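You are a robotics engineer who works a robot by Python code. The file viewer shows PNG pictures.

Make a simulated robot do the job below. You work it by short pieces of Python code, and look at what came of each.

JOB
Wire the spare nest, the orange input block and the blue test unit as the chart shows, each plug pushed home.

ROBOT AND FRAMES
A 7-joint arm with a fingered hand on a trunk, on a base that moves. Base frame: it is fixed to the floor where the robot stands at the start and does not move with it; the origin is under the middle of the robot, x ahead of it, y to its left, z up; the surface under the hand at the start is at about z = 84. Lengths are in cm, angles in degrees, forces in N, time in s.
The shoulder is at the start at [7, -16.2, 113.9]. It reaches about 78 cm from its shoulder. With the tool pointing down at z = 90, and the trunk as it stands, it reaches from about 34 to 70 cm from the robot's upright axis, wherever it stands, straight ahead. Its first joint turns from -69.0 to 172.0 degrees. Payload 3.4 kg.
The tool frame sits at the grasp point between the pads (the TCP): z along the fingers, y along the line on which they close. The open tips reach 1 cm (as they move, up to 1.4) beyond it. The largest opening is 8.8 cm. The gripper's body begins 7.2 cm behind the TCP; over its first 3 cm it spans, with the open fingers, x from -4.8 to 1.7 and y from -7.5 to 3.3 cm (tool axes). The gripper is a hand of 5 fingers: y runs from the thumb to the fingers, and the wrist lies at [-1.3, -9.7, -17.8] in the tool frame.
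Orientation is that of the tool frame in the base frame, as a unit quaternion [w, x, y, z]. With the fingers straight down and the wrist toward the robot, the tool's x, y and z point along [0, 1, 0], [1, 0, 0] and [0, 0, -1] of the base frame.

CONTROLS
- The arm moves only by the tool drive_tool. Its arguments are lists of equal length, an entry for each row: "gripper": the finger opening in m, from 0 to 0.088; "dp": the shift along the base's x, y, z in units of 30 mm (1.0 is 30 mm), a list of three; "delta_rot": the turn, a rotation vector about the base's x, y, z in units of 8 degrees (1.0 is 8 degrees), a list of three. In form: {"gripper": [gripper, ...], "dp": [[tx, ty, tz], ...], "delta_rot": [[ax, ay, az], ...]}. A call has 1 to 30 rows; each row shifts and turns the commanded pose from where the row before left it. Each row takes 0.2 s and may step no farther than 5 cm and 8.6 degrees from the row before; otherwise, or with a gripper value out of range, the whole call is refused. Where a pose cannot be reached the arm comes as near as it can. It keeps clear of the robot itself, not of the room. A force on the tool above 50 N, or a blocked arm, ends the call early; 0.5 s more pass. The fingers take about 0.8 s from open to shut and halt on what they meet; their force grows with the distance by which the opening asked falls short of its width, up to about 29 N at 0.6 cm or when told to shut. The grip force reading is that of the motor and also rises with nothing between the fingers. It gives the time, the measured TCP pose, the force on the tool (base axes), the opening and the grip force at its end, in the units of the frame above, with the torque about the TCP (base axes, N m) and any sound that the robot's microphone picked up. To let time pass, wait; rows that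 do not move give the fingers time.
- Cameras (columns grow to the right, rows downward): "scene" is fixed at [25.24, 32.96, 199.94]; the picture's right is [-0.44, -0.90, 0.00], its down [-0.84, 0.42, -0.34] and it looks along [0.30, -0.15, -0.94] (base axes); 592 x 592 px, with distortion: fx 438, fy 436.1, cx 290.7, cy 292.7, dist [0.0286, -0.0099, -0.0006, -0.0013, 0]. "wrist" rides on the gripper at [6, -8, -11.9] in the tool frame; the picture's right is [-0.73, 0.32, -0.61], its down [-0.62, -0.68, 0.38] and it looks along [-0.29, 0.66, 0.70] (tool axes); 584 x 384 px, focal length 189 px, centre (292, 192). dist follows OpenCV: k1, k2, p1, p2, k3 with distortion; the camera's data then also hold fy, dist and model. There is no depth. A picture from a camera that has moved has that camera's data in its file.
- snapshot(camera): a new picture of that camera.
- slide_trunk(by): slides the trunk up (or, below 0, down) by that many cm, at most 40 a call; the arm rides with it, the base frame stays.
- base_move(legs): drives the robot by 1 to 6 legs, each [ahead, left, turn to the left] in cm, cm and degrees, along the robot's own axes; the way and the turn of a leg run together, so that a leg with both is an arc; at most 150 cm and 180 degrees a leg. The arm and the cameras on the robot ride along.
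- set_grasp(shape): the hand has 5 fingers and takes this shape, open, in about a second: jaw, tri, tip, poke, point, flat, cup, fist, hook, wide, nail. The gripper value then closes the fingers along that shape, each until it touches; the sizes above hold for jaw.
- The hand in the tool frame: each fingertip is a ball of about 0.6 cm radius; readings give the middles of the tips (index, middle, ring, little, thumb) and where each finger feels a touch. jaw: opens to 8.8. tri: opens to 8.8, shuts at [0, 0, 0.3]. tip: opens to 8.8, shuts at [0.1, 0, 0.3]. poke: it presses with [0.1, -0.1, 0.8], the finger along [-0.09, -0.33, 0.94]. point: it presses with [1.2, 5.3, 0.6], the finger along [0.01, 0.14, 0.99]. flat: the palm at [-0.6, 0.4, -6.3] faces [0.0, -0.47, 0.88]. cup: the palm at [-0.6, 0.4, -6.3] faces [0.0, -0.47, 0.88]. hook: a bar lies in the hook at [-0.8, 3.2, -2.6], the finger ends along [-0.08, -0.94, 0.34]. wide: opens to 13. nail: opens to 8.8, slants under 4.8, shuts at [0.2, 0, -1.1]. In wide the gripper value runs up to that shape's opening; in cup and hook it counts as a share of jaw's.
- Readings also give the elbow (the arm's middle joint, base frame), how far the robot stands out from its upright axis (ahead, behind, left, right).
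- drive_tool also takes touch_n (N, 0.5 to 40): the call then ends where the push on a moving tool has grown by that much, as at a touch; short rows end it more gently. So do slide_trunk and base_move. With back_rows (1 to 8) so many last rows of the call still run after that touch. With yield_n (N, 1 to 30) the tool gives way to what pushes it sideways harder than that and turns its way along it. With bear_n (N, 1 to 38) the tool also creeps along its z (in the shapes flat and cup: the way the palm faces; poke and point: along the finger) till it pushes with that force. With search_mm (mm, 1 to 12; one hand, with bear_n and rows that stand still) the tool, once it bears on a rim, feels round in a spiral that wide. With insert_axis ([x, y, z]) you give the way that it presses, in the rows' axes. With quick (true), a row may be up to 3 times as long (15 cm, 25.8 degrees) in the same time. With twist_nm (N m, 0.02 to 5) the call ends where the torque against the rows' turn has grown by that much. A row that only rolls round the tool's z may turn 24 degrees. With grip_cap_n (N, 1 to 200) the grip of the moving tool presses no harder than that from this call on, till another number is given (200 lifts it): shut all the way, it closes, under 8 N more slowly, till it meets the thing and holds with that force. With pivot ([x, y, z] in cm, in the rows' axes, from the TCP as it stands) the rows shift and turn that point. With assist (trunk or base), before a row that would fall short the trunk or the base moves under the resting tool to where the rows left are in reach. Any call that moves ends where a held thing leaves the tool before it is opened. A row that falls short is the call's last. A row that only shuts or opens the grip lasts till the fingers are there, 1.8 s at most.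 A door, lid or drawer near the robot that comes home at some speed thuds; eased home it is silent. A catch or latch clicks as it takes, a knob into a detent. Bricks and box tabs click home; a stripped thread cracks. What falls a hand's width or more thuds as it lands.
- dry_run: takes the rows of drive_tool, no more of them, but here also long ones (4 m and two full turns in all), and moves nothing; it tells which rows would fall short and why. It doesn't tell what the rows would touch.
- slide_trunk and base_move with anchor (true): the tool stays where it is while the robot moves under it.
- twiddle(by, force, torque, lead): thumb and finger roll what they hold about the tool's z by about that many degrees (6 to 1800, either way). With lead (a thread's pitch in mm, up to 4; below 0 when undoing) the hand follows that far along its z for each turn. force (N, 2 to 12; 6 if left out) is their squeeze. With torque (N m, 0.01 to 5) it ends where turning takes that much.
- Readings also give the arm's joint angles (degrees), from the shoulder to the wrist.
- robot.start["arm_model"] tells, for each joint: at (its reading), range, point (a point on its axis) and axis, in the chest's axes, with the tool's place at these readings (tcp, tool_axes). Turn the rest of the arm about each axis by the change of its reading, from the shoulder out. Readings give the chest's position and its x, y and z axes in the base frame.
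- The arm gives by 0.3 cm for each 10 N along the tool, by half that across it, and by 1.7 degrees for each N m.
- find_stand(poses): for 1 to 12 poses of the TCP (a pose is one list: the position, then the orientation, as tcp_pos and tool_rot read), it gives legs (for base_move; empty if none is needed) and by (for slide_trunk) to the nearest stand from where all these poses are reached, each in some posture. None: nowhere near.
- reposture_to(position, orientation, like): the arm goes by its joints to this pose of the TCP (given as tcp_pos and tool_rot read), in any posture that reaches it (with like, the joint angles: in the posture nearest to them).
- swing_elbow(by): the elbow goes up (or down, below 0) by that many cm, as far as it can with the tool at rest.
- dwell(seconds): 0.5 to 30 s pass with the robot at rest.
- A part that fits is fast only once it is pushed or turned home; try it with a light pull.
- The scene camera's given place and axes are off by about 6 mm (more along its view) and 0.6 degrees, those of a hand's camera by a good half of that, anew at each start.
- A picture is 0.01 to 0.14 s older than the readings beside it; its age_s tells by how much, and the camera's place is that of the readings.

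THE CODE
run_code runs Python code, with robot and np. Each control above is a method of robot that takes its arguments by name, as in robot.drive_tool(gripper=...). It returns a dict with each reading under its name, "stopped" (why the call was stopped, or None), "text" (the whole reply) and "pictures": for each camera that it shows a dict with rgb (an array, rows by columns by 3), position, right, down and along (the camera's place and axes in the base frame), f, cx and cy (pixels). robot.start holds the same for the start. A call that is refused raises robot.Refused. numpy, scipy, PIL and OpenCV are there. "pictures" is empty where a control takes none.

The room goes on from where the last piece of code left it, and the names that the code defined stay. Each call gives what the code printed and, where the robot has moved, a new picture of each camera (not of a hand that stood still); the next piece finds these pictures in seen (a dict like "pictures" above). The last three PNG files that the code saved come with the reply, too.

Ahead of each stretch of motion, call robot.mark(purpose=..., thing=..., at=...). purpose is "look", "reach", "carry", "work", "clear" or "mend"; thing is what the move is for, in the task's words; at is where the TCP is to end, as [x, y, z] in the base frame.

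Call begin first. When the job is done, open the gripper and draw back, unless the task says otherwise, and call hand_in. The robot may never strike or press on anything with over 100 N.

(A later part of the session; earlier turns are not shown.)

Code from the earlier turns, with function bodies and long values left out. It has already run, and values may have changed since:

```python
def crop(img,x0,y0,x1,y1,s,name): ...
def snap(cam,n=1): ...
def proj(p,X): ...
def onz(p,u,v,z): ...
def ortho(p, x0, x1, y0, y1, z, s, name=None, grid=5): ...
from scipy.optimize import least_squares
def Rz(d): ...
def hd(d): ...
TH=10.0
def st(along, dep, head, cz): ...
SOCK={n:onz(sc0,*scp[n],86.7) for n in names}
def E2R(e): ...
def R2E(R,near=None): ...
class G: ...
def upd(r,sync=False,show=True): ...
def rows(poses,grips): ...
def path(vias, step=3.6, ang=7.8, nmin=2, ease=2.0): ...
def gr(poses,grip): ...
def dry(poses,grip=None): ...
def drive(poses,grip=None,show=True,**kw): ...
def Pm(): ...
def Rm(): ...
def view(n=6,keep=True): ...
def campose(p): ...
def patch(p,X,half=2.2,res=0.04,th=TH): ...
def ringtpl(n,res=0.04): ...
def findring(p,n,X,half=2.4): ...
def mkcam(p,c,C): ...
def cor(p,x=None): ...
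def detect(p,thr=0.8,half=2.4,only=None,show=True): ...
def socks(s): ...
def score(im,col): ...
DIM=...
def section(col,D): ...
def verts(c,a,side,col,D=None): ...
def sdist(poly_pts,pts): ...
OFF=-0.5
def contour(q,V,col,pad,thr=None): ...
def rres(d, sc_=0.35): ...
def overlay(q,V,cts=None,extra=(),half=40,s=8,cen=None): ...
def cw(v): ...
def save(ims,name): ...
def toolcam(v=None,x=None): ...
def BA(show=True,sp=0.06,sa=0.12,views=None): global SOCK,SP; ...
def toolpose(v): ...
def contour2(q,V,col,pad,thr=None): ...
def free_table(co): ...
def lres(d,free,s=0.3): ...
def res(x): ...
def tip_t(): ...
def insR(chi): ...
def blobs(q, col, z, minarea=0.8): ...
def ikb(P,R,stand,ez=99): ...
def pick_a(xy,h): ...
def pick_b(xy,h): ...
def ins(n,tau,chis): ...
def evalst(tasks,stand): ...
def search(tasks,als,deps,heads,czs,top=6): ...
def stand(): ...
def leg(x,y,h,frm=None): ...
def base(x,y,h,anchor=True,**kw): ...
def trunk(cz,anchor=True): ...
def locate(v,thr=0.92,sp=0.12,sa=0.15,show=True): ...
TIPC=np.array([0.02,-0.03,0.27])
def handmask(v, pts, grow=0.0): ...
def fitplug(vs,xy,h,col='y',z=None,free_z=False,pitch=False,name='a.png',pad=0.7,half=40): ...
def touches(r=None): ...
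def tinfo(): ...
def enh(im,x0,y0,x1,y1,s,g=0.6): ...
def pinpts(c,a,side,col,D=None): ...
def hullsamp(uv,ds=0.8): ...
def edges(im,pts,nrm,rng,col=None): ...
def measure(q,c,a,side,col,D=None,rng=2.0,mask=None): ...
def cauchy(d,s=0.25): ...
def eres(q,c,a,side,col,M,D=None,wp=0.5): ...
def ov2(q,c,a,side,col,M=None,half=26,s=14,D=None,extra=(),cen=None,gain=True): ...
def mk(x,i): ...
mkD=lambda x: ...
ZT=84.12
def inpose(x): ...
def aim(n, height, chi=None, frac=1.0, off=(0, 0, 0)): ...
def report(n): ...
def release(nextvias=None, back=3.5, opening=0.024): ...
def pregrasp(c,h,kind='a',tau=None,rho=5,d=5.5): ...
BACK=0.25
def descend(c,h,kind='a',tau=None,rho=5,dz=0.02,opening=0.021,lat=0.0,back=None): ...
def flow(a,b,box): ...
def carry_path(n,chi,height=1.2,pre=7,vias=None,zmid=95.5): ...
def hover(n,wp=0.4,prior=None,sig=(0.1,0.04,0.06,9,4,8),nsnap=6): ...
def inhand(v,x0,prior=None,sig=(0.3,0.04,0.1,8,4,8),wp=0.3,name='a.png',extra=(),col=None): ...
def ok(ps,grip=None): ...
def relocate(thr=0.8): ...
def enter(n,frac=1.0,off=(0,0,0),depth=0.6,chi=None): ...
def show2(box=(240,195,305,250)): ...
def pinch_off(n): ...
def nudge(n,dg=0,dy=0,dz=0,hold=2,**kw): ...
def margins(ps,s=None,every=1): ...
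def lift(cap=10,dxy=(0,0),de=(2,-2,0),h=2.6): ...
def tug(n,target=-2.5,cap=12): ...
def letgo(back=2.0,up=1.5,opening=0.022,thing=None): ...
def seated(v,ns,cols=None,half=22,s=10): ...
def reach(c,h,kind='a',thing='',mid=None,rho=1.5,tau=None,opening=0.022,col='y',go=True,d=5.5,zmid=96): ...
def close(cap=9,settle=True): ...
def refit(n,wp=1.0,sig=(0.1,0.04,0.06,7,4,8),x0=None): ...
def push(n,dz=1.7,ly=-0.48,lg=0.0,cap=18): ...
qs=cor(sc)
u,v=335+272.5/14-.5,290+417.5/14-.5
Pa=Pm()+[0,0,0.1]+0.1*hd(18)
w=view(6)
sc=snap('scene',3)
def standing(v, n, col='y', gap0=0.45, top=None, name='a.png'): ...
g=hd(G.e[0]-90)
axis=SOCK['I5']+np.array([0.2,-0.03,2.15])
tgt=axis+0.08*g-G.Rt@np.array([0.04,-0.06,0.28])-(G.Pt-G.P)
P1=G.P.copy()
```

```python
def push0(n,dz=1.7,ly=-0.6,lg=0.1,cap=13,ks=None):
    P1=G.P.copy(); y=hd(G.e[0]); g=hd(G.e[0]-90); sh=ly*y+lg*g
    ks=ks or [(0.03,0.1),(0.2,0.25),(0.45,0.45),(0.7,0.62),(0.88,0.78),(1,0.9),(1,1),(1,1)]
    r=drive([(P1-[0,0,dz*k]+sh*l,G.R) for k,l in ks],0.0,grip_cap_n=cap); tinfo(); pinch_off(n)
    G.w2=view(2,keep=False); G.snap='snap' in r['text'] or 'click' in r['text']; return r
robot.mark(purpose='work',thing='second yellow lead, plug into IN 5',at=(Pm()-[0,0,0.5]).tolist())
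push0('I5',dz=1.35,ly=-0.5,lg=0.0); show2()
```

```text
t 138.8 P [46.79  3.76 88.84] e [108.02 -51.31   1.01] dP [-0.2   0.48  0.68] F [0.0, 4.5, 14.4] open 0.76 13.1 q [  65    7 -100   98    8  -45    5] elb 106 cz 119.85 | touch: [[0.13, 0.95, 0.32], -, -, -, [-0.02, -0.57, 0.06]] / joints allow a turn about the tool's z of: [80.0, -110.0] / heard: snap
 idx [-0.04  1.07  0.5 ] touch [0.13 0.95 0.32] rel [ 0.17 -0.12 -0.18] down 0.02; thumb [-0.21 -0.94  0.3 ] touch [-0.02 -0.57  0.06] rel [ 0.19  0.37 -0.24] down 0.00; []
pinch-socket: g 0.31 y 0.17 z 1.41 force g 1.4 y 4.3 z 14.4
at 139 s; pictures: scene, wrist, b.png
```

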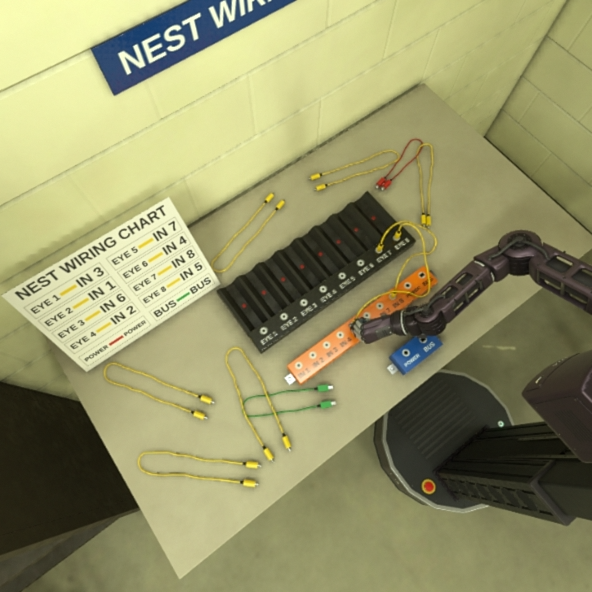

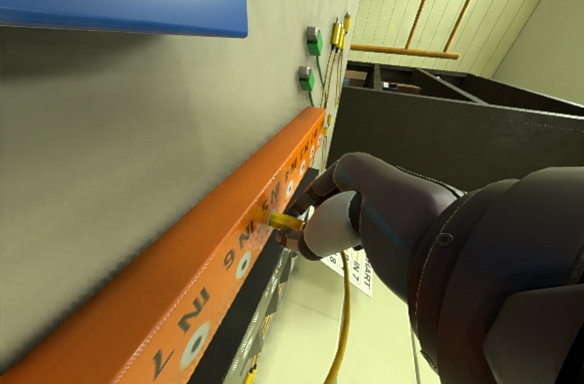

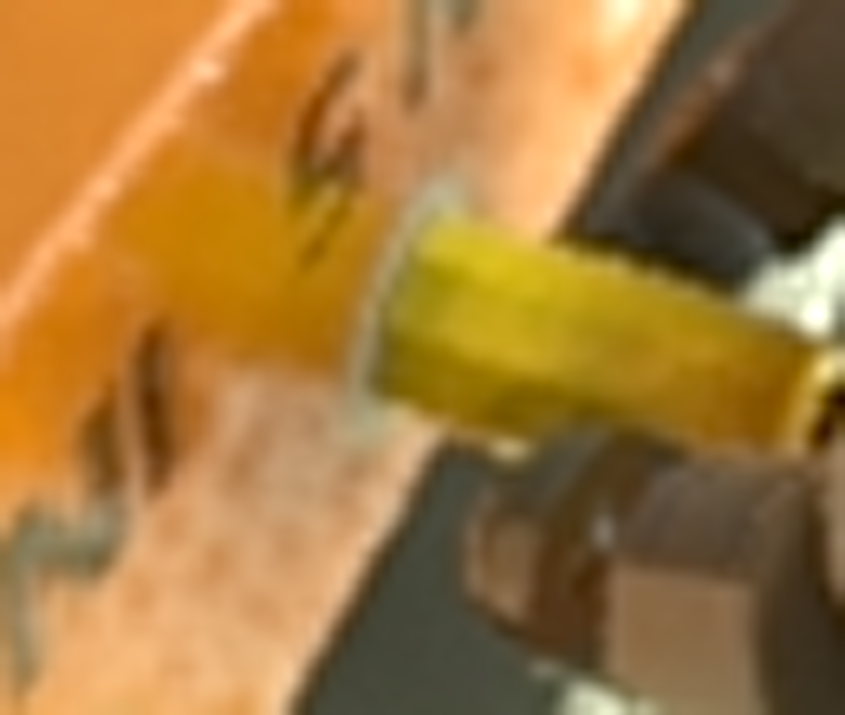

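```python
def tug(n,target=-2.5,cap=8):
    F=np.array(G.r.get('mean force',G.r['wrist_force'])); up=(F[2]-target)/14.0; y=hd(G.e[0]); side=y*(F@y)/11
    P1=G.P.copy(); r=drive([(P1+(side+[0,0,up])*k,G.R) for k in(0.45,0.85,1,1,1)],0.0,grip_cap_n=cap); pinch_off(n); G.w2=view(2,keep=False); return r
tug('I5'); show2(); letgo(back=2.0,up=2.5)
w=view(5); locate(w); save(seated(w,['I5']),'c.png')
sc=snap('scene',4); qs=cor(sc)
ortho(qs,30,100,-55,15,ZT+.64,16,'a.png',grid=5);
```

```text
t 140.5 P [46.91  3.81 89.29] e [108.04 -50.72   1.43] dP [ 0.04  0.16 -0.08] F [0.6, 0.5, 0.1] open 0.63 7.8 q [  66    7 -100   98   10  -46    5] elb 107 cz 119.84 | mean force: [0.58, 1.22, -0.21] / touch: [[0.19, 0.66, 0.38], -, -, -, [0.24, -0.59, 0.25]] / joints allow a turn about the tool's z of: [80.0, -100.0]
pinch-socket: g 0.18 y 0.02 z 1.66 force g 0.9 y 1.0 z -0.2
t 143.3 P [45.43  3.29 93.11] e [108.04 -50.72   1.43] dP [ 0.05  0.09 -0.02] F [-0.6, 0.3, 0.8] open 2.38 0.0 q [ 70   8 -99 106  14 -53   6] elb 109 cz 119.76 | joints allow a turn about the tool's z of: [90.0, -110.0]
located by 6 rms 0.05 dx [-0.05  0.06 -0.03  0.09  0.02  0.05] true-cmd [ 0.05 -0.05 -0.04] [ 0.09  0.07 -0.16] true-read [ 0.   -0.15 -0.02]
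at 143 s; pictures: scene, wrist, b.png, c.png, a.png
```

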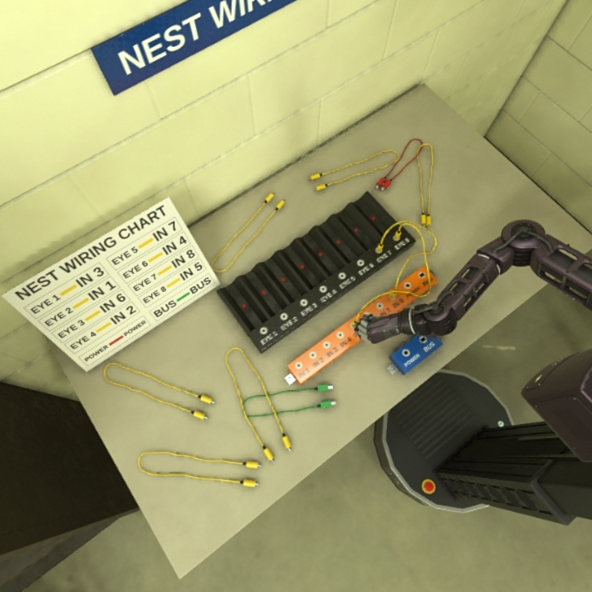

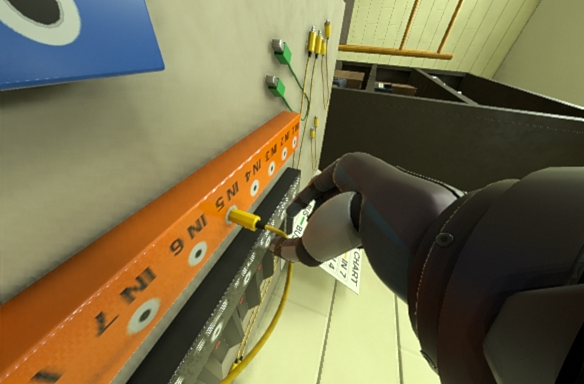

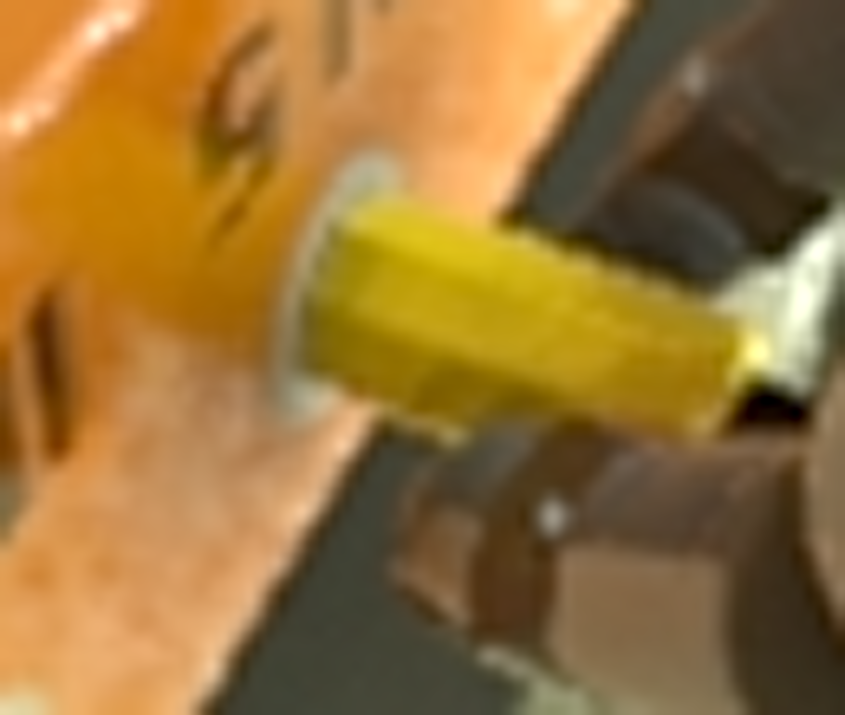

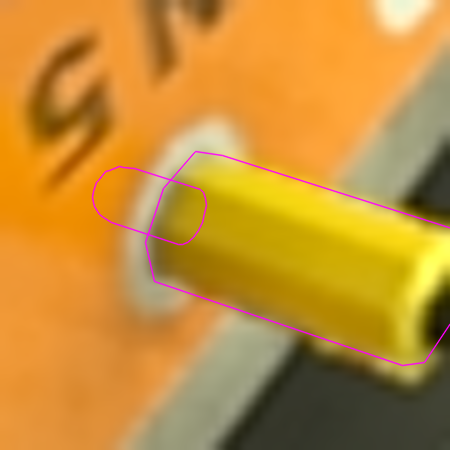

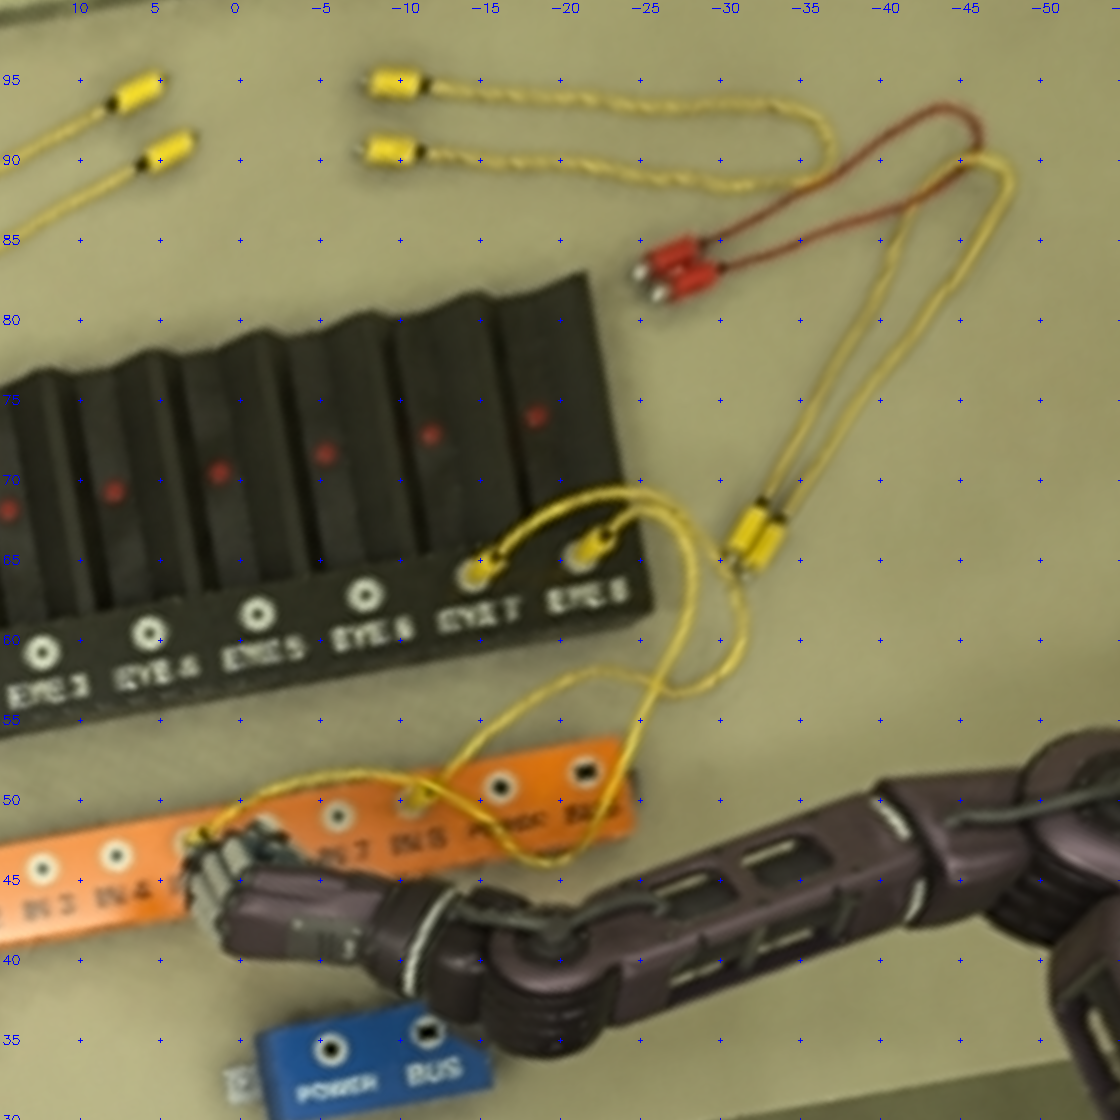

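```python
def colclear(s):
    # room of the lift column (front corners) from the table edge, and of the base from the likely table legs
    Rb=Rz(s[2]); o=np.array([s[0],s[1],0]); e0_=np.array([23.5,0,0])
    c=min(-((o+Rb@np.array(p)-e0_)@hd(TH)) for p in([-7,13,0],[-7,-13,0]))
    legs=[e0_+a*hd(TH+90)+5*hd(TH) for a in(-63,64)]
    return c,min(np.linalg.norm((o-l)[:2]) for l in legs)-26
def search(tasks,als,deps,heads,czs,top=5):
    out=[]
    for al in als:
        for dep in deps:
            for hh in heads:
                c,l=colclear(st(al,dep,hh,0))
                if c<3.5 or l<4: continue
                for cz in czs:
                    s=st(al,dep,hh,cz); m=99
                    for v in tasks.values():
                        m=min(m,max(ikb(P,R,s)[0] for P,R in v))
                        if m<-10: break
                    out.append((m,al,dep,hh,cz))
    out.sort(reverse=True)
    for o in out[:top]: print(np.round(o,0),np.round(st(*o[1:]),1),{k:int(v) for k,v in evalst(tasks,st(*o[1:])).items()})
TT={'L6':pick_a((66.2,-32.3),150),'R':pick_a((83,-27.5),112),'L5a':pick_a((90.4,-9.3),90),'L5b':pick_a((94.6,-9.5),90),'L4a':pick_b((90.4,4.5),-62),'L4b':pick_b((94.1,6.4),-62),
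'E6':ins('E6',-54,(120,135)),'E5':ins('E5',-54,(120,135)),'I4':ins('I4',-54,(100,112)),'I7':ins('I7',-54,(100,112)),'OP':ins('OP',-54,(100,115)),'BP':ins('BP',-54,(100,130,160))}
for ks in(['L6','E6','I4'],['L6','E6','I4','R','OP'],['R','OP','BP'],['R','OP'],['L5b','E5'],['L5b','E5','I7'],['L5b','E5','L6','E6']):
    print(ks); search({k:TT[k] for k in ks},range(-36,21,6),(-3,1,5,9,13,17),(-5,10,25,40),(112,120,128),top=3)
```

```text
['L6', 'E6', 'I4']
[ 24. -30.  13.  40. 128.] [ 15.9 -31.8  40.  128. ] {'L6': 23, 'E6': 46, 'I4': 29}
[ 24. -30.   9.  40. 128.] [ 19.8 -31.1  40.  128. ] {'L6': 28, 'E6': 38, 'I4': 23}
[ 22. -24.   9.  25. 128.] [ 18.8 -25.2  25.  128. ] {'L6': 21, 'E6': 42, 'I4': 25}
['L6', 'E6', 'I4', 'R', 'OP']
[ 17. -30.  13.  40. 128.] [ 15.9 -31.8  40.  128. ] {'L6': 23, 'E6': 46, 'I4': 29, 'R': 17, 'OP': 16}
[ 15. -24.   9.  25. 128.] [ 18.8 -25.2  25.  128. ] {'L6': 21, 'E6': 42, 'I4': 25, 'R': 18, 'OP': 14}
[ 15. -30.   9.  40. 128.] [ 19.8 -31.1  40.  128. ] {'L6': 28, 'E6': 38, 'I4': 23, 'R': 41, 'OP': 14}
['R', 'OP', 'BP']
[ 25. -36.   9.  25. 128.] [ 20.9 -37.   25.  128. ] {'R': 33, 'OP': 24, 'BP': 33}
[ 24. -30.   1.  -5. 128.] [ 27.7 -29.7  -5.  128. ] {'R': 30, 'OP': 24, 'BP': 28}
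[ 23. -36.  13.  40. 128.] [ 16.9 -37.7  40.  128. ] {'R': 26, 'OP': 23, 'BP': 32}
['R', 'OP']
[ 25. -36.   9.  25. 128.] [ 20.9 -37.   25.  128. ] {'R': 33, 'OP': 24}
[ 24. -30.   1.  -5. 128.] [ 27.7 -29.7  -5.  128. ] {'R': 30, 'OP': 24}
[ 23. -36.  13.  40. 128.] [ 16.9 -37.7  40.  128. ] {'R': 26, 'OP': 23}
['L5b', 'E5']
[ 32. -30.  -3.  10. 120.] [ 31.7 -29.   10.  120. ] {'L5b': 33, 'E5': 31}
[ 30. -30.   1.  10. 112.] [ 27.7 -29.7  10.  112. ] {'L5b': 31, 'E5': 29}
[ 28. -30.   1.  25. 120.] [ 27.7 -29.7  25.  120. ] {'L5b': 42, 'E5': 28}
['L5b', 'E5', 'I7']
[ 22. -24.   1.  25. 128.] [ 26.7 -23.8  25.  128. ] {'L5b': 21, 'E5': 33, 'I7': 22}
[ 20. -24.  -3.  10. 128.] [ 30.6 -23.1  10.  128. ] {'L5b': 20, 'E5': 36, 'I7': 25}
[ 17. -18.  -3.  10. 128.] [ 29.6 -17.2  10.  128. ] {'L5b': 24, 'E5': 30, 'I7': 17}
['L5b', 'E5', 'L6', 'E6']
[ 24. -18.  -3.  10. 128.] [ 29.6 -17.2  10.  128. ] {'L5b': 24, 'E5': 30, 'L6': 26, 'E6': 26}
[ 23. -18.   1.  25. 128.] [ 25.6 -17.9  25.  128. ] {'L5b': 23, 'E5': 28, 'L6': 22, 'E6': 25}
[ 23. -24.   1.  10. 120.] [ 26.7 -23.8  10.  120. ] {'L5b': 23, 'E5': 29, 'L6': 31, 'E6': 22}
at 143 s; pictures: none, as the robot has not moved
```

```python
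ks=['L5b','L6','R','E5','E6','I4','I7','OP']
search({k:TT[k] for k in ks},range(-36,-14,3),(-3,-1,1,3,5),(5,15,25,35),(122,126,130),top=8)
```

```text
[ 13. -21.   3.  35. 130.] [ 24.2 -21.2  35.  130. ] {'L5b': 13, 'L6': 22, 'R': 39, 'E5': 32, 'E6': 29, 'I4': 31, 'I7': 20, 'OP': 13}
[ 12. -24.   3.  35. 130.] [ 24.7 -24.2  35.  130. ] {'L5b': 12, 'L6': 27, 'R': 43, 'E5': 35, 'E6': 30, 'I4': 27, 'I7': 23, 'OP': 14}
[ 12. -18.   3.  35. 130.] [ 23.7 -18.2  35.  130. ] {'L5b': 11, 'L6': 19, 'R': 34, 'E5': 31, 'E6': 29, 'I4': 30, 'I7': 17, 'OP': 14}
[ 10. -18.   1.  25. 130.] [ 25.6 -17.9  25.  130. ] {'L5b': 10, 'L6': 22, 'R': 37, 'E5': 32, 'E6': 29, 'I4': 32, 'I7': 19, 'OP': 13}
[ 10. -21.   1.  25. 130.] [ 26.2 -20.9  25.  130. ] {'L5b': 9, 'L6': 26, 'R': 42, 'E5': 34, 'E6': 30, 'I4': 28, 'I7': 22, 'OP': 14}
[  8. -27.   5.  35. 126.] [ 23.3 -27.5  35.  126. ] {'L5b': 15, 'L6': 29, 'R': 47, 'E5': 33, 'E6': 27, 'I4': 11, 'I7': 14, 'OP': 8}
[  8. -15.   1.  25. 130.] [ 25.1 -14.9  25.  130. ] {'L5b': 7, 'L6': 17, 'R': 32, 'E5': 30, 'E6': 29, 'I4': 29, 'I7': 16, 'OP': 14}
[  7. -15.   3.  35. 130.] [ 23.2 -15.3  35.  130. ] {'L5b': 7, 'L6': 14, 'R': 27, 'E5': 29, 'E6': 29, 'I4': 30, 'I7': 15, 'OP': 15}
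at 143 s; pictures: none, as the robot has not moved
```

```python
for s in[(21,-25,20,126),(23,-25,20,126),(21,-27,25,127),(24,-24,20,128)]: print(s,colclear(s),{k:int(v) for k,v in evalst(TT,s).items() if k[:2]!='L4'})
robot.mark(purpose='reach',thing='third yellow lead, plug for EYE 6',at=[66.7,-31.6,85.0])
trunk(127,anchor=False); base(22,-25,22);
```

```text
(21, -25, 20, 126) (np.float64(11.43945178561914), np.float64(14.568916576840763)) {'L6': 24, 'R': 35, 'L5a': -1, 'L5b': -19, 'E6': 37, 'E5': 43, 'I4': -90, 'I7': 19, 'OP': 10, 'BP': 16}
(23, -25, 20, 126) (np.float64(9.469836279594723), np.float64(13.70367106939048)) {'L6': 27, 'R': 44, 'L5a': 21, 'L5b': -10, 'E6': 33, 'E5': 40, 'I4': -90, 'I7': 18, 'OP': 9, 'BP': 16}
(21, -27, 25, 127) (np.float64(10.54735337722835), np.float64(12.796113233324384)) {'L6': 26, 'R': 37, 'L5a': -1, 'L5b': -18, 'E6': 38, 'E5': 44, 'I4': -90, 'I7': 22, 'OP': 12, 'BP': 19}
(24, -24, 20, 128) (np.float64(8.311380348915584), np.float64(14.224408554670738)) {'L6': 27, 'R': 42, 'L5a': 21, 'L5b': -10, 'E6': 34, 'E5': 40, 'I4': -90, 'I7': 20, 'OP': 12, 'BP': 30}
t 144.7 P [ 45.5    3.23 100.26] e [108.04 -50.72   1.43] dP [0. 0. 0.] F [0.2, 0.9, -0.5] open 2.38 0.1 q [ 71   8 -99 106  14 -53   6] elb 116 cz 126.95 | 
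None
t 147.7 P [ 45.48   3.23 100.45] e [108.08 -50.78   1.08] dP [0. 0. 0.] F [-0.9, 0.7, 0.7] open 2.38 0.0 q [  63    5 -100  121    4  -78   14] elb 112 cz 126.88 | cut short: leg 1
stand [ 15.2 -25.1  17.5 126.9] [15.67, -24.98, 17.5] None
at 148 s; pictures: scene, wrist
```

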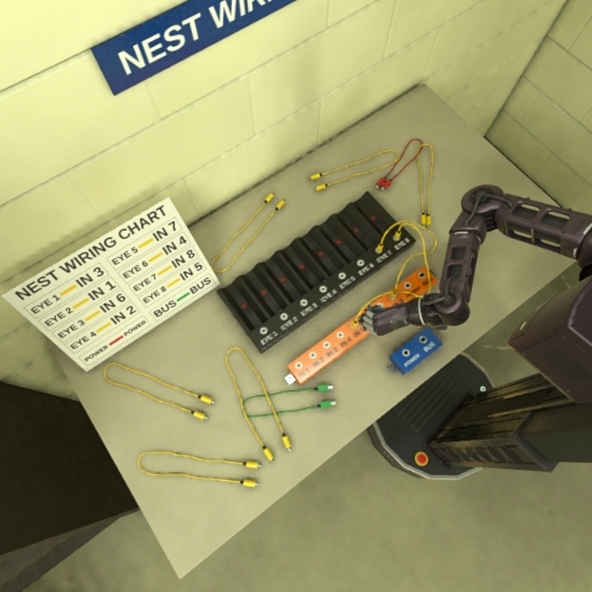

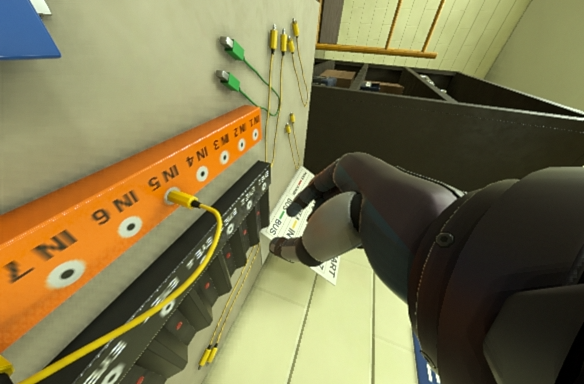

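```python
base(22.5,-25,21,anchor=False)
cA6,hA6=np.array([66.6,-31.6,ZT+0.64]),150.5
Pp,ep=pregrasp(cA6,hA6,rho=1,d=6.5); e0=G.e.copy()
ps=path([(np.array([61,-15,102.]),e0+(ep-e0)*0.5),(Pp+[0,0,4],e0+(ep-e0)*0.92),(Pp,ep)]); print(margins(ps,every=2).round())
if ok(ps,0.018):
    r=drive(ps,0.018); w=view(6); G.w=w; locate(w); sc=snap('scene',3); qs=cor(sc)
    save([enh(w['rgb'],200,190,330,300,9,1.0)],'a.png'); ortho(cw(w),60,78,-42,-24,ZT+.64,50,'b.png',grid=2)
```

```text
t 149.4 P [ 51.1    4.98 100.46] e [111.47 -50.7    1.  ] dP [0. 0. 0.] F [0.4, 0.2, -0.3] open 2.38 0.0 q [  63    5 -100  121    4  -78   14] elb 112 cz 127.0 | 
stand [ 22.5 -25.   21.  127. ] [22.36, -25.27, 21.2] None
[ 4. 14. 11. 12. 18. 28. 36. 25. 22.]
17 rows: every row is in reach
t 153.1 P [ 70.66 -33.69  89.7 ] e [60.39 41.08  0.96] dP [-0.09  0.12 -0.15] F [-0.2, -0.1, 0.2] open 1.71 0.1 q [ 45  62 -73  72 138 -59 -47] elb 116 cz 126.84 | joints allow a turn about the tool's z of: [150.0, -20.0]
located by 1 rms 0.00 dx [-0.03 -0.05 -0.04  0.04 -0.05  0.03] true-cmd [-0.18  0.01 -0.22] [-0.15  0.18  0.08] true-read [-0.09 -0.11 -0.07]
at 153 s; pictures: scene, wrist, a.png, b.png
```

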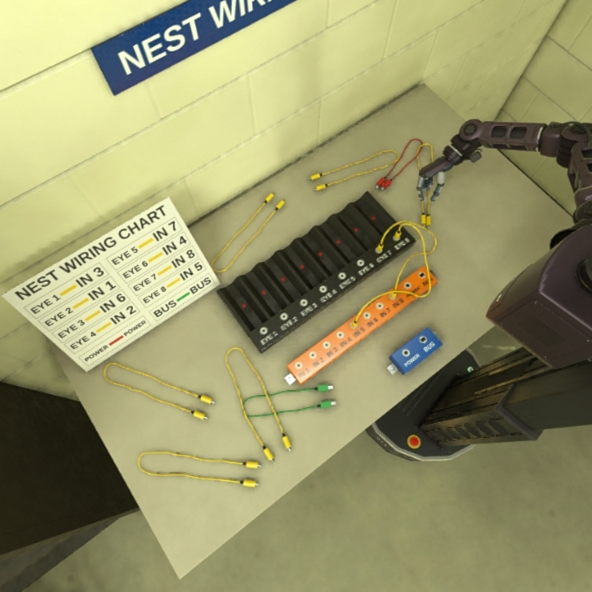

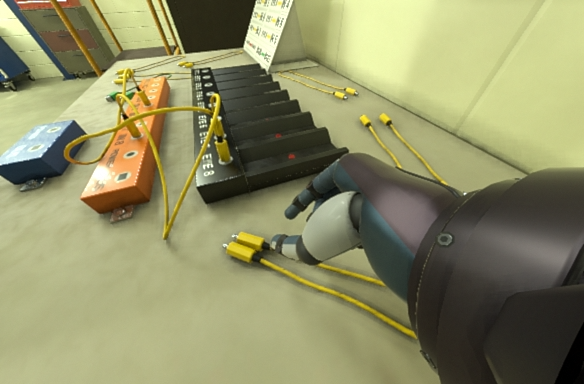

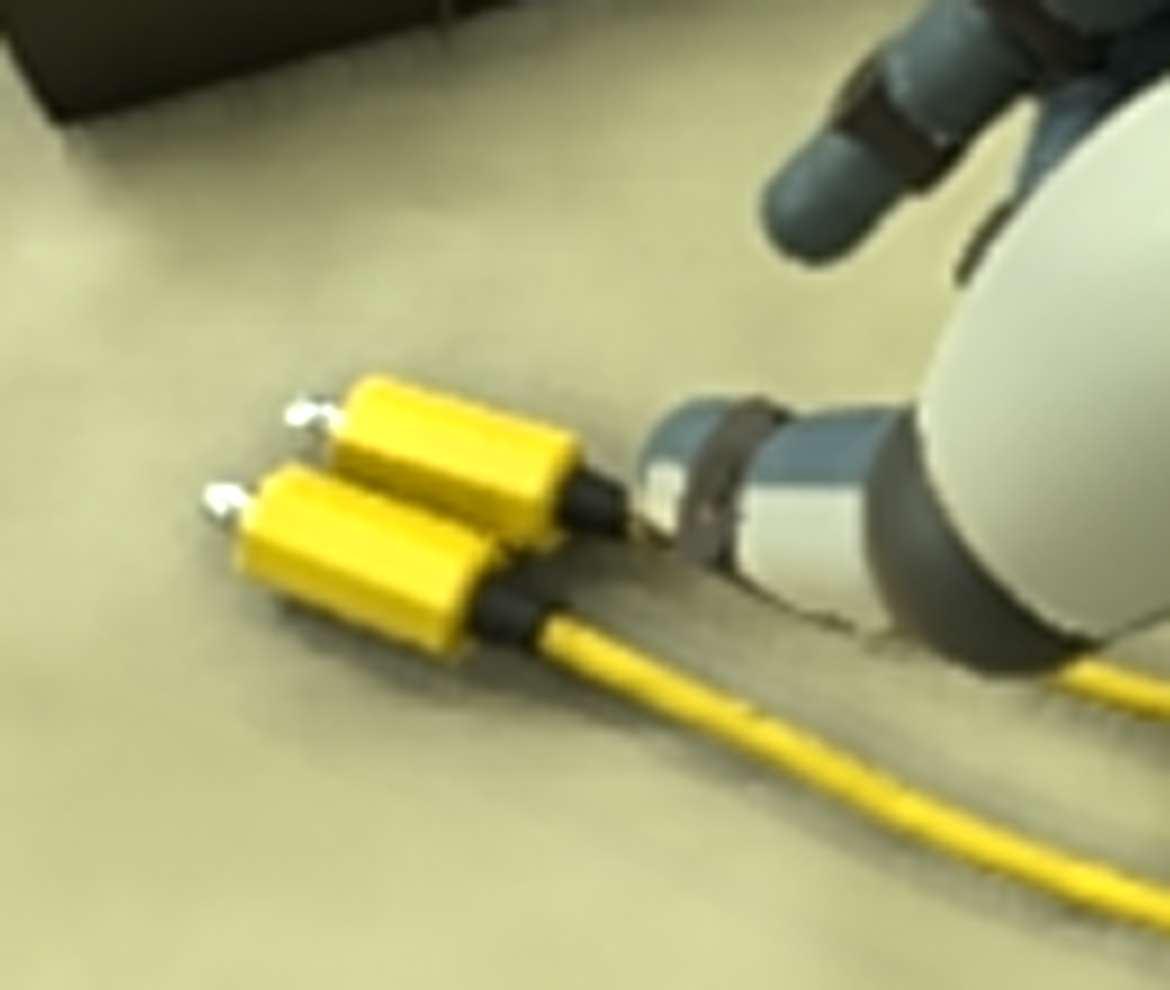

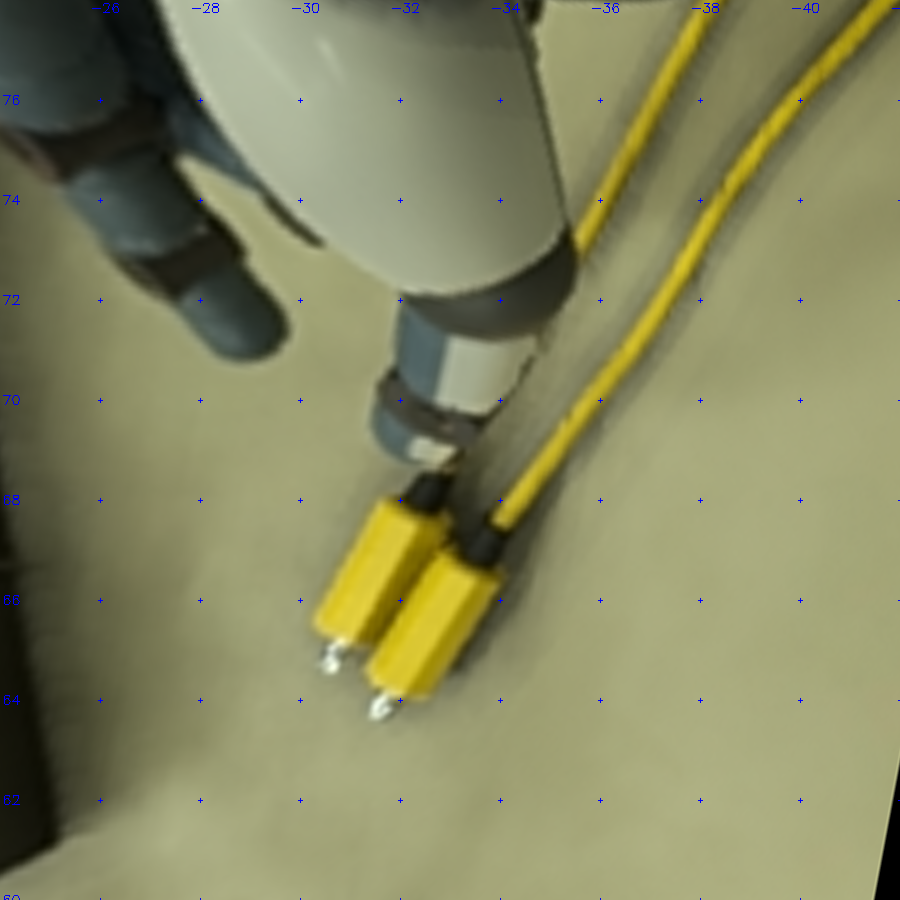

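```python
def wedge(c,h,kind='a',side=-1,behind=2.65,gap=0.8,tau=None,rho=1.0,z=0.14,wide=0.034,out=0.3):
    # side -1: the neighbour lies on the thumb's side; +1: on the index's side
    _,e=pregrasp(c,h,kind,tau,rho); e[0]+=360*np.round((G.e[0]-e[0])/360); R=E2R(e); y=hd(e[0]); ec=R2E(R@G.Rt.T@G.R,e[0]); Rc=E2R(ec)
    B=np.asarray(c)+[0,0,z]-R@TIPC-(G.Pt-G.P); f=np.array(G.r['fingertips']); half=(f[0][1]-f[4][1])/2
    P1=B-behind*hd(h)+side*(gap-half)*y; g0=G.grip
    ps=path([(P1-0.6*R[:,2]+[0,0,1.0],ec),(P1,ec)],step=1.2,ease=2.5); gs=[g0]*len(ps)
    P2=B-behind*hd(h)+side*out*y; P3=B-BACK*hd(h)+side*out*y
    for k in(0.33,0.66,1): ps.append((P1+(P2-P1)*k,Rc)); gs.append(g0+(wide-g0)*k)
    for k in(0.15,0.4,0.65,0.87,1): ps.append((P2+(P3-P2)*k,Rc)); gs.append(wide)
    r=drive(ps,gs); tinfo(); w=view(5); G.w=w; locate(w); return w
cA6,hA6=np.array([66.55,-31.6,ZT+0.64]),150
w=wedge(cA6,hA6)
save([enh(w['rgb'],220,190,330,300,8,1.0)],'b.png'); o=fitplug([cw(w)],cA6,hA6,pad=0.3)
```

```text
t 156.4 P [ 66.88 -31.9   85.12] e [60.44 40.91  1.03] dP [-0.1   0.16 -0.19] F [-1.1, 0.3, -0.6] open 3.08 0.1 q [ 37  60 -72  76 137 -51 -50] elb 113 cz 126.84 | joints allow a turn about the tool's z of: [30.0, -30.0]
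 idx [0.   2.25 0.34] thumb [ 0.03 -2.35  0.2 ] []
located by 0 rms 0.00 dx [0. 0. 0. 0. 0. 0.] true-cmd [-0.17  0.01 -0.18] [0.14 0.19 0.16] true-read [-0.07 -0.15  0.01]
plug [ 66.57 -31.8   84.76] heading 152.8 pitch 0.0 rms 0.40
at 157 s; pictures: scene, wrist, b.png, a.png
```

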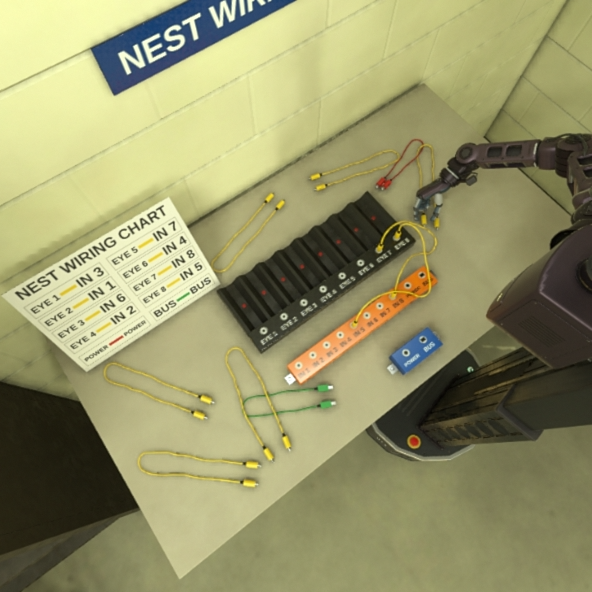

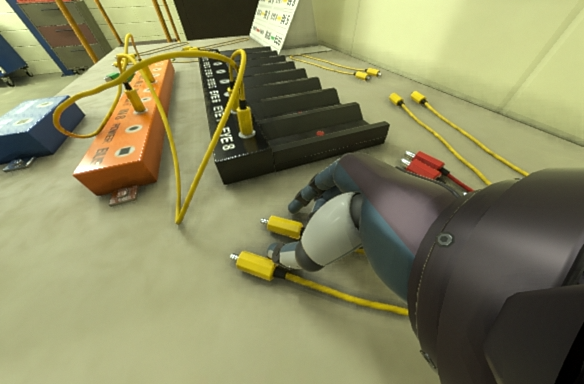

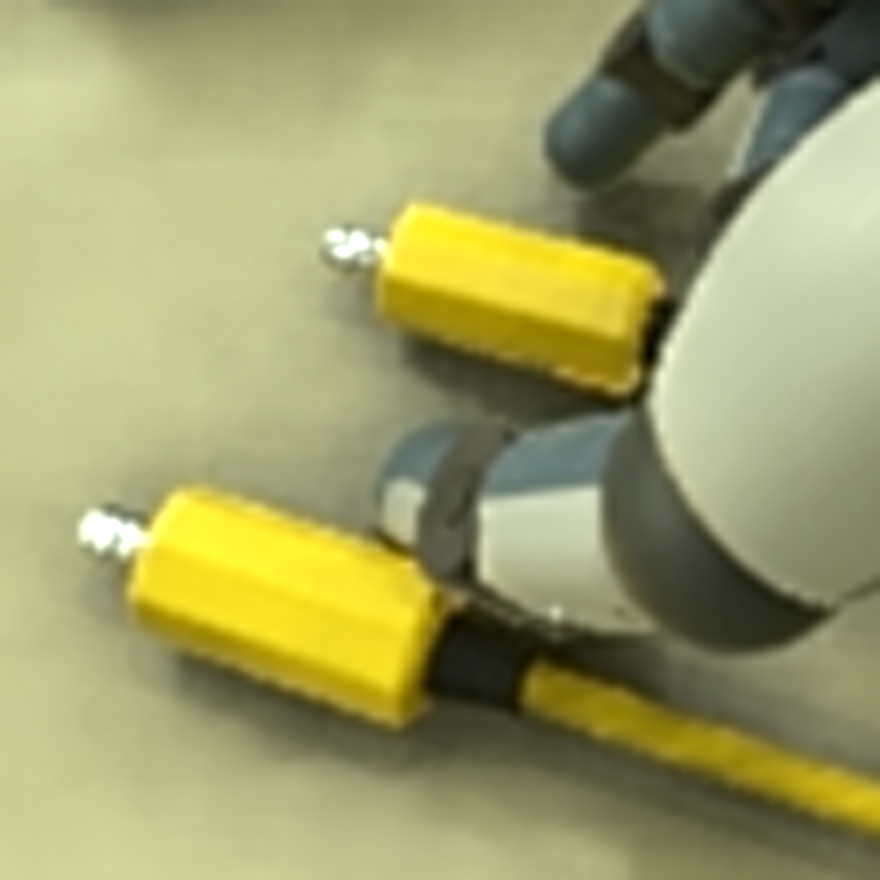

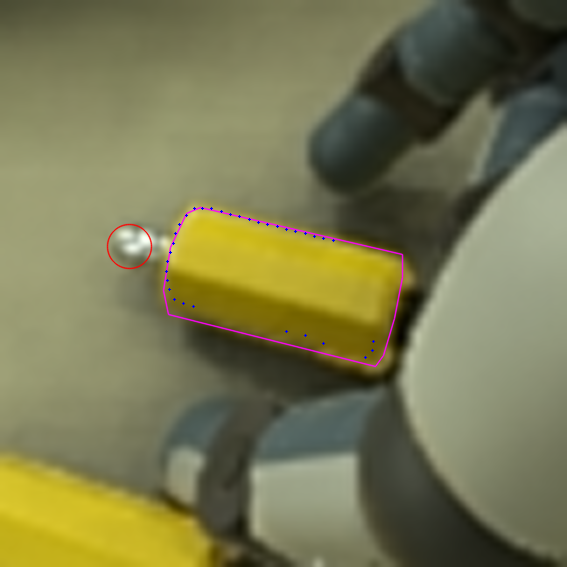

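```python
def descend(c,h,kind='a',tau=None,rho=1.0,dz=-0.05,opening=0.021,lat=0.0,back=None,direct=False):
    _,e=pregrasp(c,h,kind,tau,rho); e[0]+=360*np.round((G.e[0]-e[0])/360); R=E2R(e)
    Pg=np.asarray(c)+[0,0,dz]-(BACK if back is None else back)*hd(h)+lat*hd(e[0])-R@TIPC; G.pick=(np.array(c),h,Pg.copy(),R)
    print('target',Pg); Pg=Pg-(G.Pt-G.P); ec=R2E(R@G.Rt.T@G.R,e[0])
    if direct: ps=path([(Pg+[0,0,0.2],ec)],step=0.5,ang=3)+[(Pg,E2R(ec))]
    else: ps=path([(Pg-1.0*R[:,2]+[0,0,0.6],ec),(Pg,ec)],step=1.2,ease=3)
    r=drive(ps,opening); tinfo(); return r
c1,h1=o; h1=151.5
descend(c1,h1,direct=True)
if close():
    robot.mark(purpose='carry',thing='third yellow lead, plug to EYE 6',at=(SOCK['E6']+[0,0,1.8]).tolist())
    print(lift(dxy=(0.2,0.1),de=(1,-2,0)))
```

```text
target [ 66.97 -31.99  84.9 ]
t 157.6 P [ 66.97 -31.92  85.1 ] e [61.09 41.08  1.09] dP [-0.17  0.08  0.02] F [0.3, -0.1, 0.7] open 2.12 0.0 q [ 39  59 -74  74 138 -52 -51] elb 114 cz 126.97 | touch: [[-0.41, 1.51, 0.88], -, -, -, -] / joints allow a turn about the tool's z of: [160.0, -30.0]
 idx [0.   1.4  0.34] touch [-0.41  1.51  0.88] rel [-0.41  0.11  0.54] down 0.68; thumb [-0.02 -1.56  0.29] []
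t 158.4 P [ 67.08 -31.88  85.05] e [61.09 41.08  1.09] dP [-0.06  0.12 -0.03] F [0.1, -0.2, 4.5] open 0.39 4.4 q [ 39  59 -74  74 138 -52 -51] elb 113 cz 126.97 | mean force: [0.04, 0.21, 1.99] / touch: [[-0.28, 0.98, 0.75], -, -, -, [-0.13, -0.9, 0.61]] / joints allow a turn about the tool's z of: [160.0, -30.0]
 idx [0.03 1.1  0.51] touch [-0.28  0.98  0.75] rel [-0.31 -0.12  0.24] down 0.38; thumb [-0.05 -1.15  0.39] touch [-0.13 -0.9   0.61] rel [-0.08  0.25  0.22] down 0.22; []
in hand [ 0.25 -0.01 -0.03 41.02 -1.68  1.1 ] sd [0.95 0.75] cost 0.16 n 61 tip [ 1.97 -0.08  2.14]
t 160.0 P [ 67.33 -31.91  87.57] e [62.25 39.22  1.07] dP [-0.01 -0.01 -0.11] F [0.0, -0.2, -0.4] open 0.66 4.1 q [ 42  63 -75  80 135 -51 -47] elb 115 cz 126.96 | touch: [[-0.07, 0.7, 0.37], -, -, -, [0.03, -0.73, 0.45]] / joints allow a turn about the tool's z of: [160.0, -30.0]
 idx [0.1  1.04 0.41] touch [-0.07  0.7   0.37] rel [-0.17 -0.34 -0.04] down 0.07; thumb [-0.05 -1.15  0.39] touch [ 0.03 -0.73  0.45] rel [0.08 0.42 0.06] down 0.00; []
in hand [ 0.23 -0.01 -0.05 40.89 -2.67  7.82] sd [1.81 1.3 ] cost 0.18 n 61 tip [ 2.01 -0.14  2.05]
True
at 160 s; pictures: scene, wrist, a.png
```

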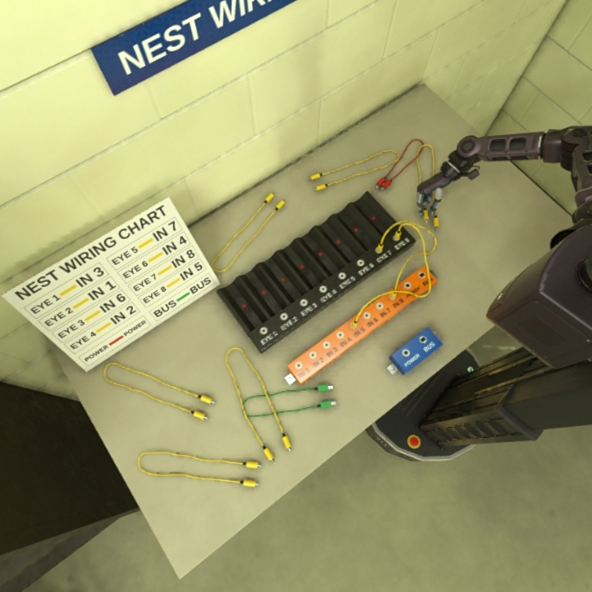

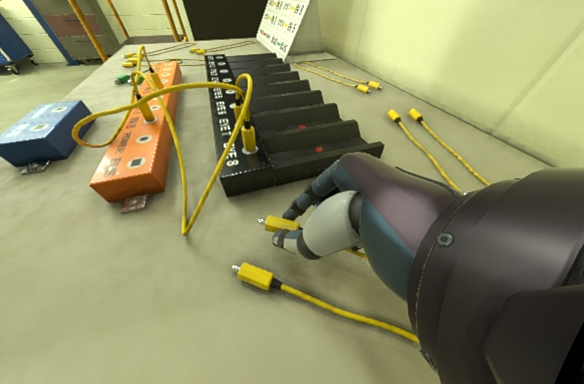

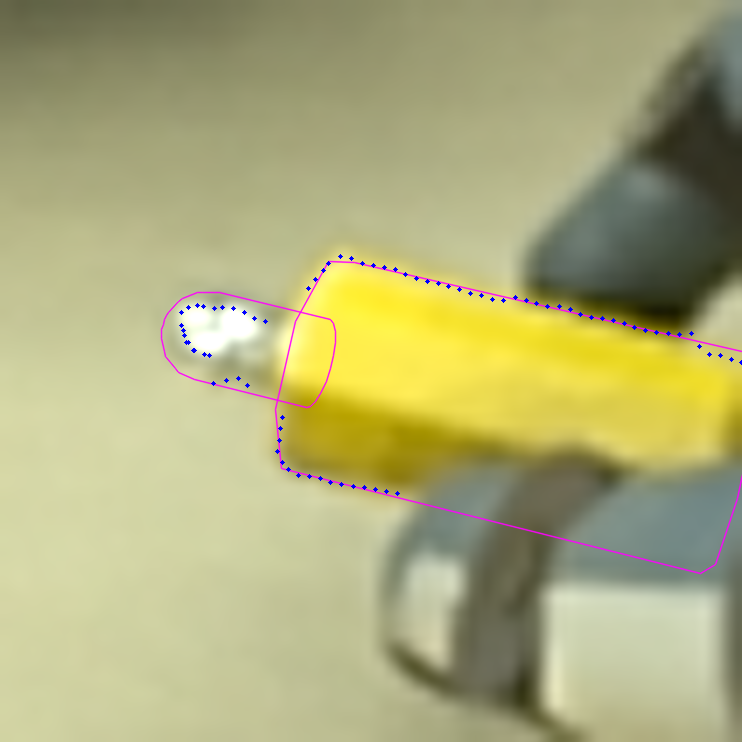

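```python
def hover(n,wp=0.45,sig=(0.1,0.04,0.06,4.5,3,8),nsnap=6,slip=6):
    w=view(nsnap); G.w=w; locate(w,thr=0.86); pr=G.x0.copy(); sg=-1 if pr[3]<90 else 1; pr[3]+=sg*slip; pr[4]+=2.5; best=None
    for dp,dy in((0,0),(sg*7,2),(-sg*5,-3)):
        x0=pr.copy(); x0[3]+=dp; x0[4]+=dy
        o=inhand(w,x0,prior=pr,sig=sig,wp=wp,extra=[G.Rt.T@(SOCK[n]-G.Pt)],name=None)
        if best is None or G.cost<best[0]: best=(G.cost,o)
    G.x,G.c,G.a,G.side,im=best[1]
    q=toolcam(w); im=ov2(q,G.c,G.a,G.side,G.col,None,half=30,s=12,extra=[G.Rt.T@(SOCK[n]-G.Pt)],cen=proj(q,tip_t()-0.3*G.a))
    save([im,best[1][-1]],'a.png'); return report(n)
ps=carry_path('E6',120,pre=6,vias=lambda P0,e0,Ph,ei:[(np.array([69,-27,98.]),e0+(ei-e0)*0.35),(np.array([67,-13,102.]),e0+(ei-e0)*0.75),(Ph+[1.2,0,6],e0+(ei-e0)*0.92)])
print(margins(ps,every=2).round())
if ok(ps):
    r=drive(ps,0.0); tinfo(); hover('E6')
```

```text
[29. 36. 39. 30. 23. 19. 17. 20. 27.]
17 rows: every row is in reach
t 164.0 P [61.46 -7.   91.43] e [120.14 -55.28  -2.87] dP [-0.07  0.05 -0.14] F [0.2, -0.6, -0.4] open 0.56 4.9 q [ 36  40 -80 117  -3 -30 -14] elb 107 cz 126.83 | touch: [[0.01, 0.65, 0.39], -, -, -, [0.04, -0.78, 0.42]] / joints allow a turn about the tool's z of: [60.0, -150.0]
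 idx [0.01 1.   0.42] touch [0.01 0.65 0.39] rel [ 0.   -0.35 -0.03] down 0.00; thumb [-0.05 -1.15  0.39] touch [ 0.04 -0.78  0.42] rel [0.09 0.37 0.03] down 0.07; []
located by 1 rms 0.00 dx [ 0.07  0.07  0.01 -0.03  0.03 -0.01] true-cmd [-0.21 -0.06 -0.09] [-0.02  0.06 -0.21] true-read [-0.13 -0.11  0.04]
in hand [ 0.31 -0.08  0.03 31.04  3.69  7.72] sd [2.19 1.44] cost 0.64 n 64 tip [2.25 0.05 1.81]
in hand [ 0.31 -0.08  0.03 31.12  3.63  8.37] sd [2.27 1.48] cost 0.63 n 64 tip [2.25 0.05 1.81]
in hand [ 0.48 -0.09  0.02 31.28  2.66  8.13] sd [2.09 1.37] cost 0.95 n 66 tip [2.39 0.01 1.9 ]
tip-socket [-0.37  0.08  1.19] lean [-6.54  3.71] camera z 93.0
at 164 s; pictures: scene, wrist, a.png
```

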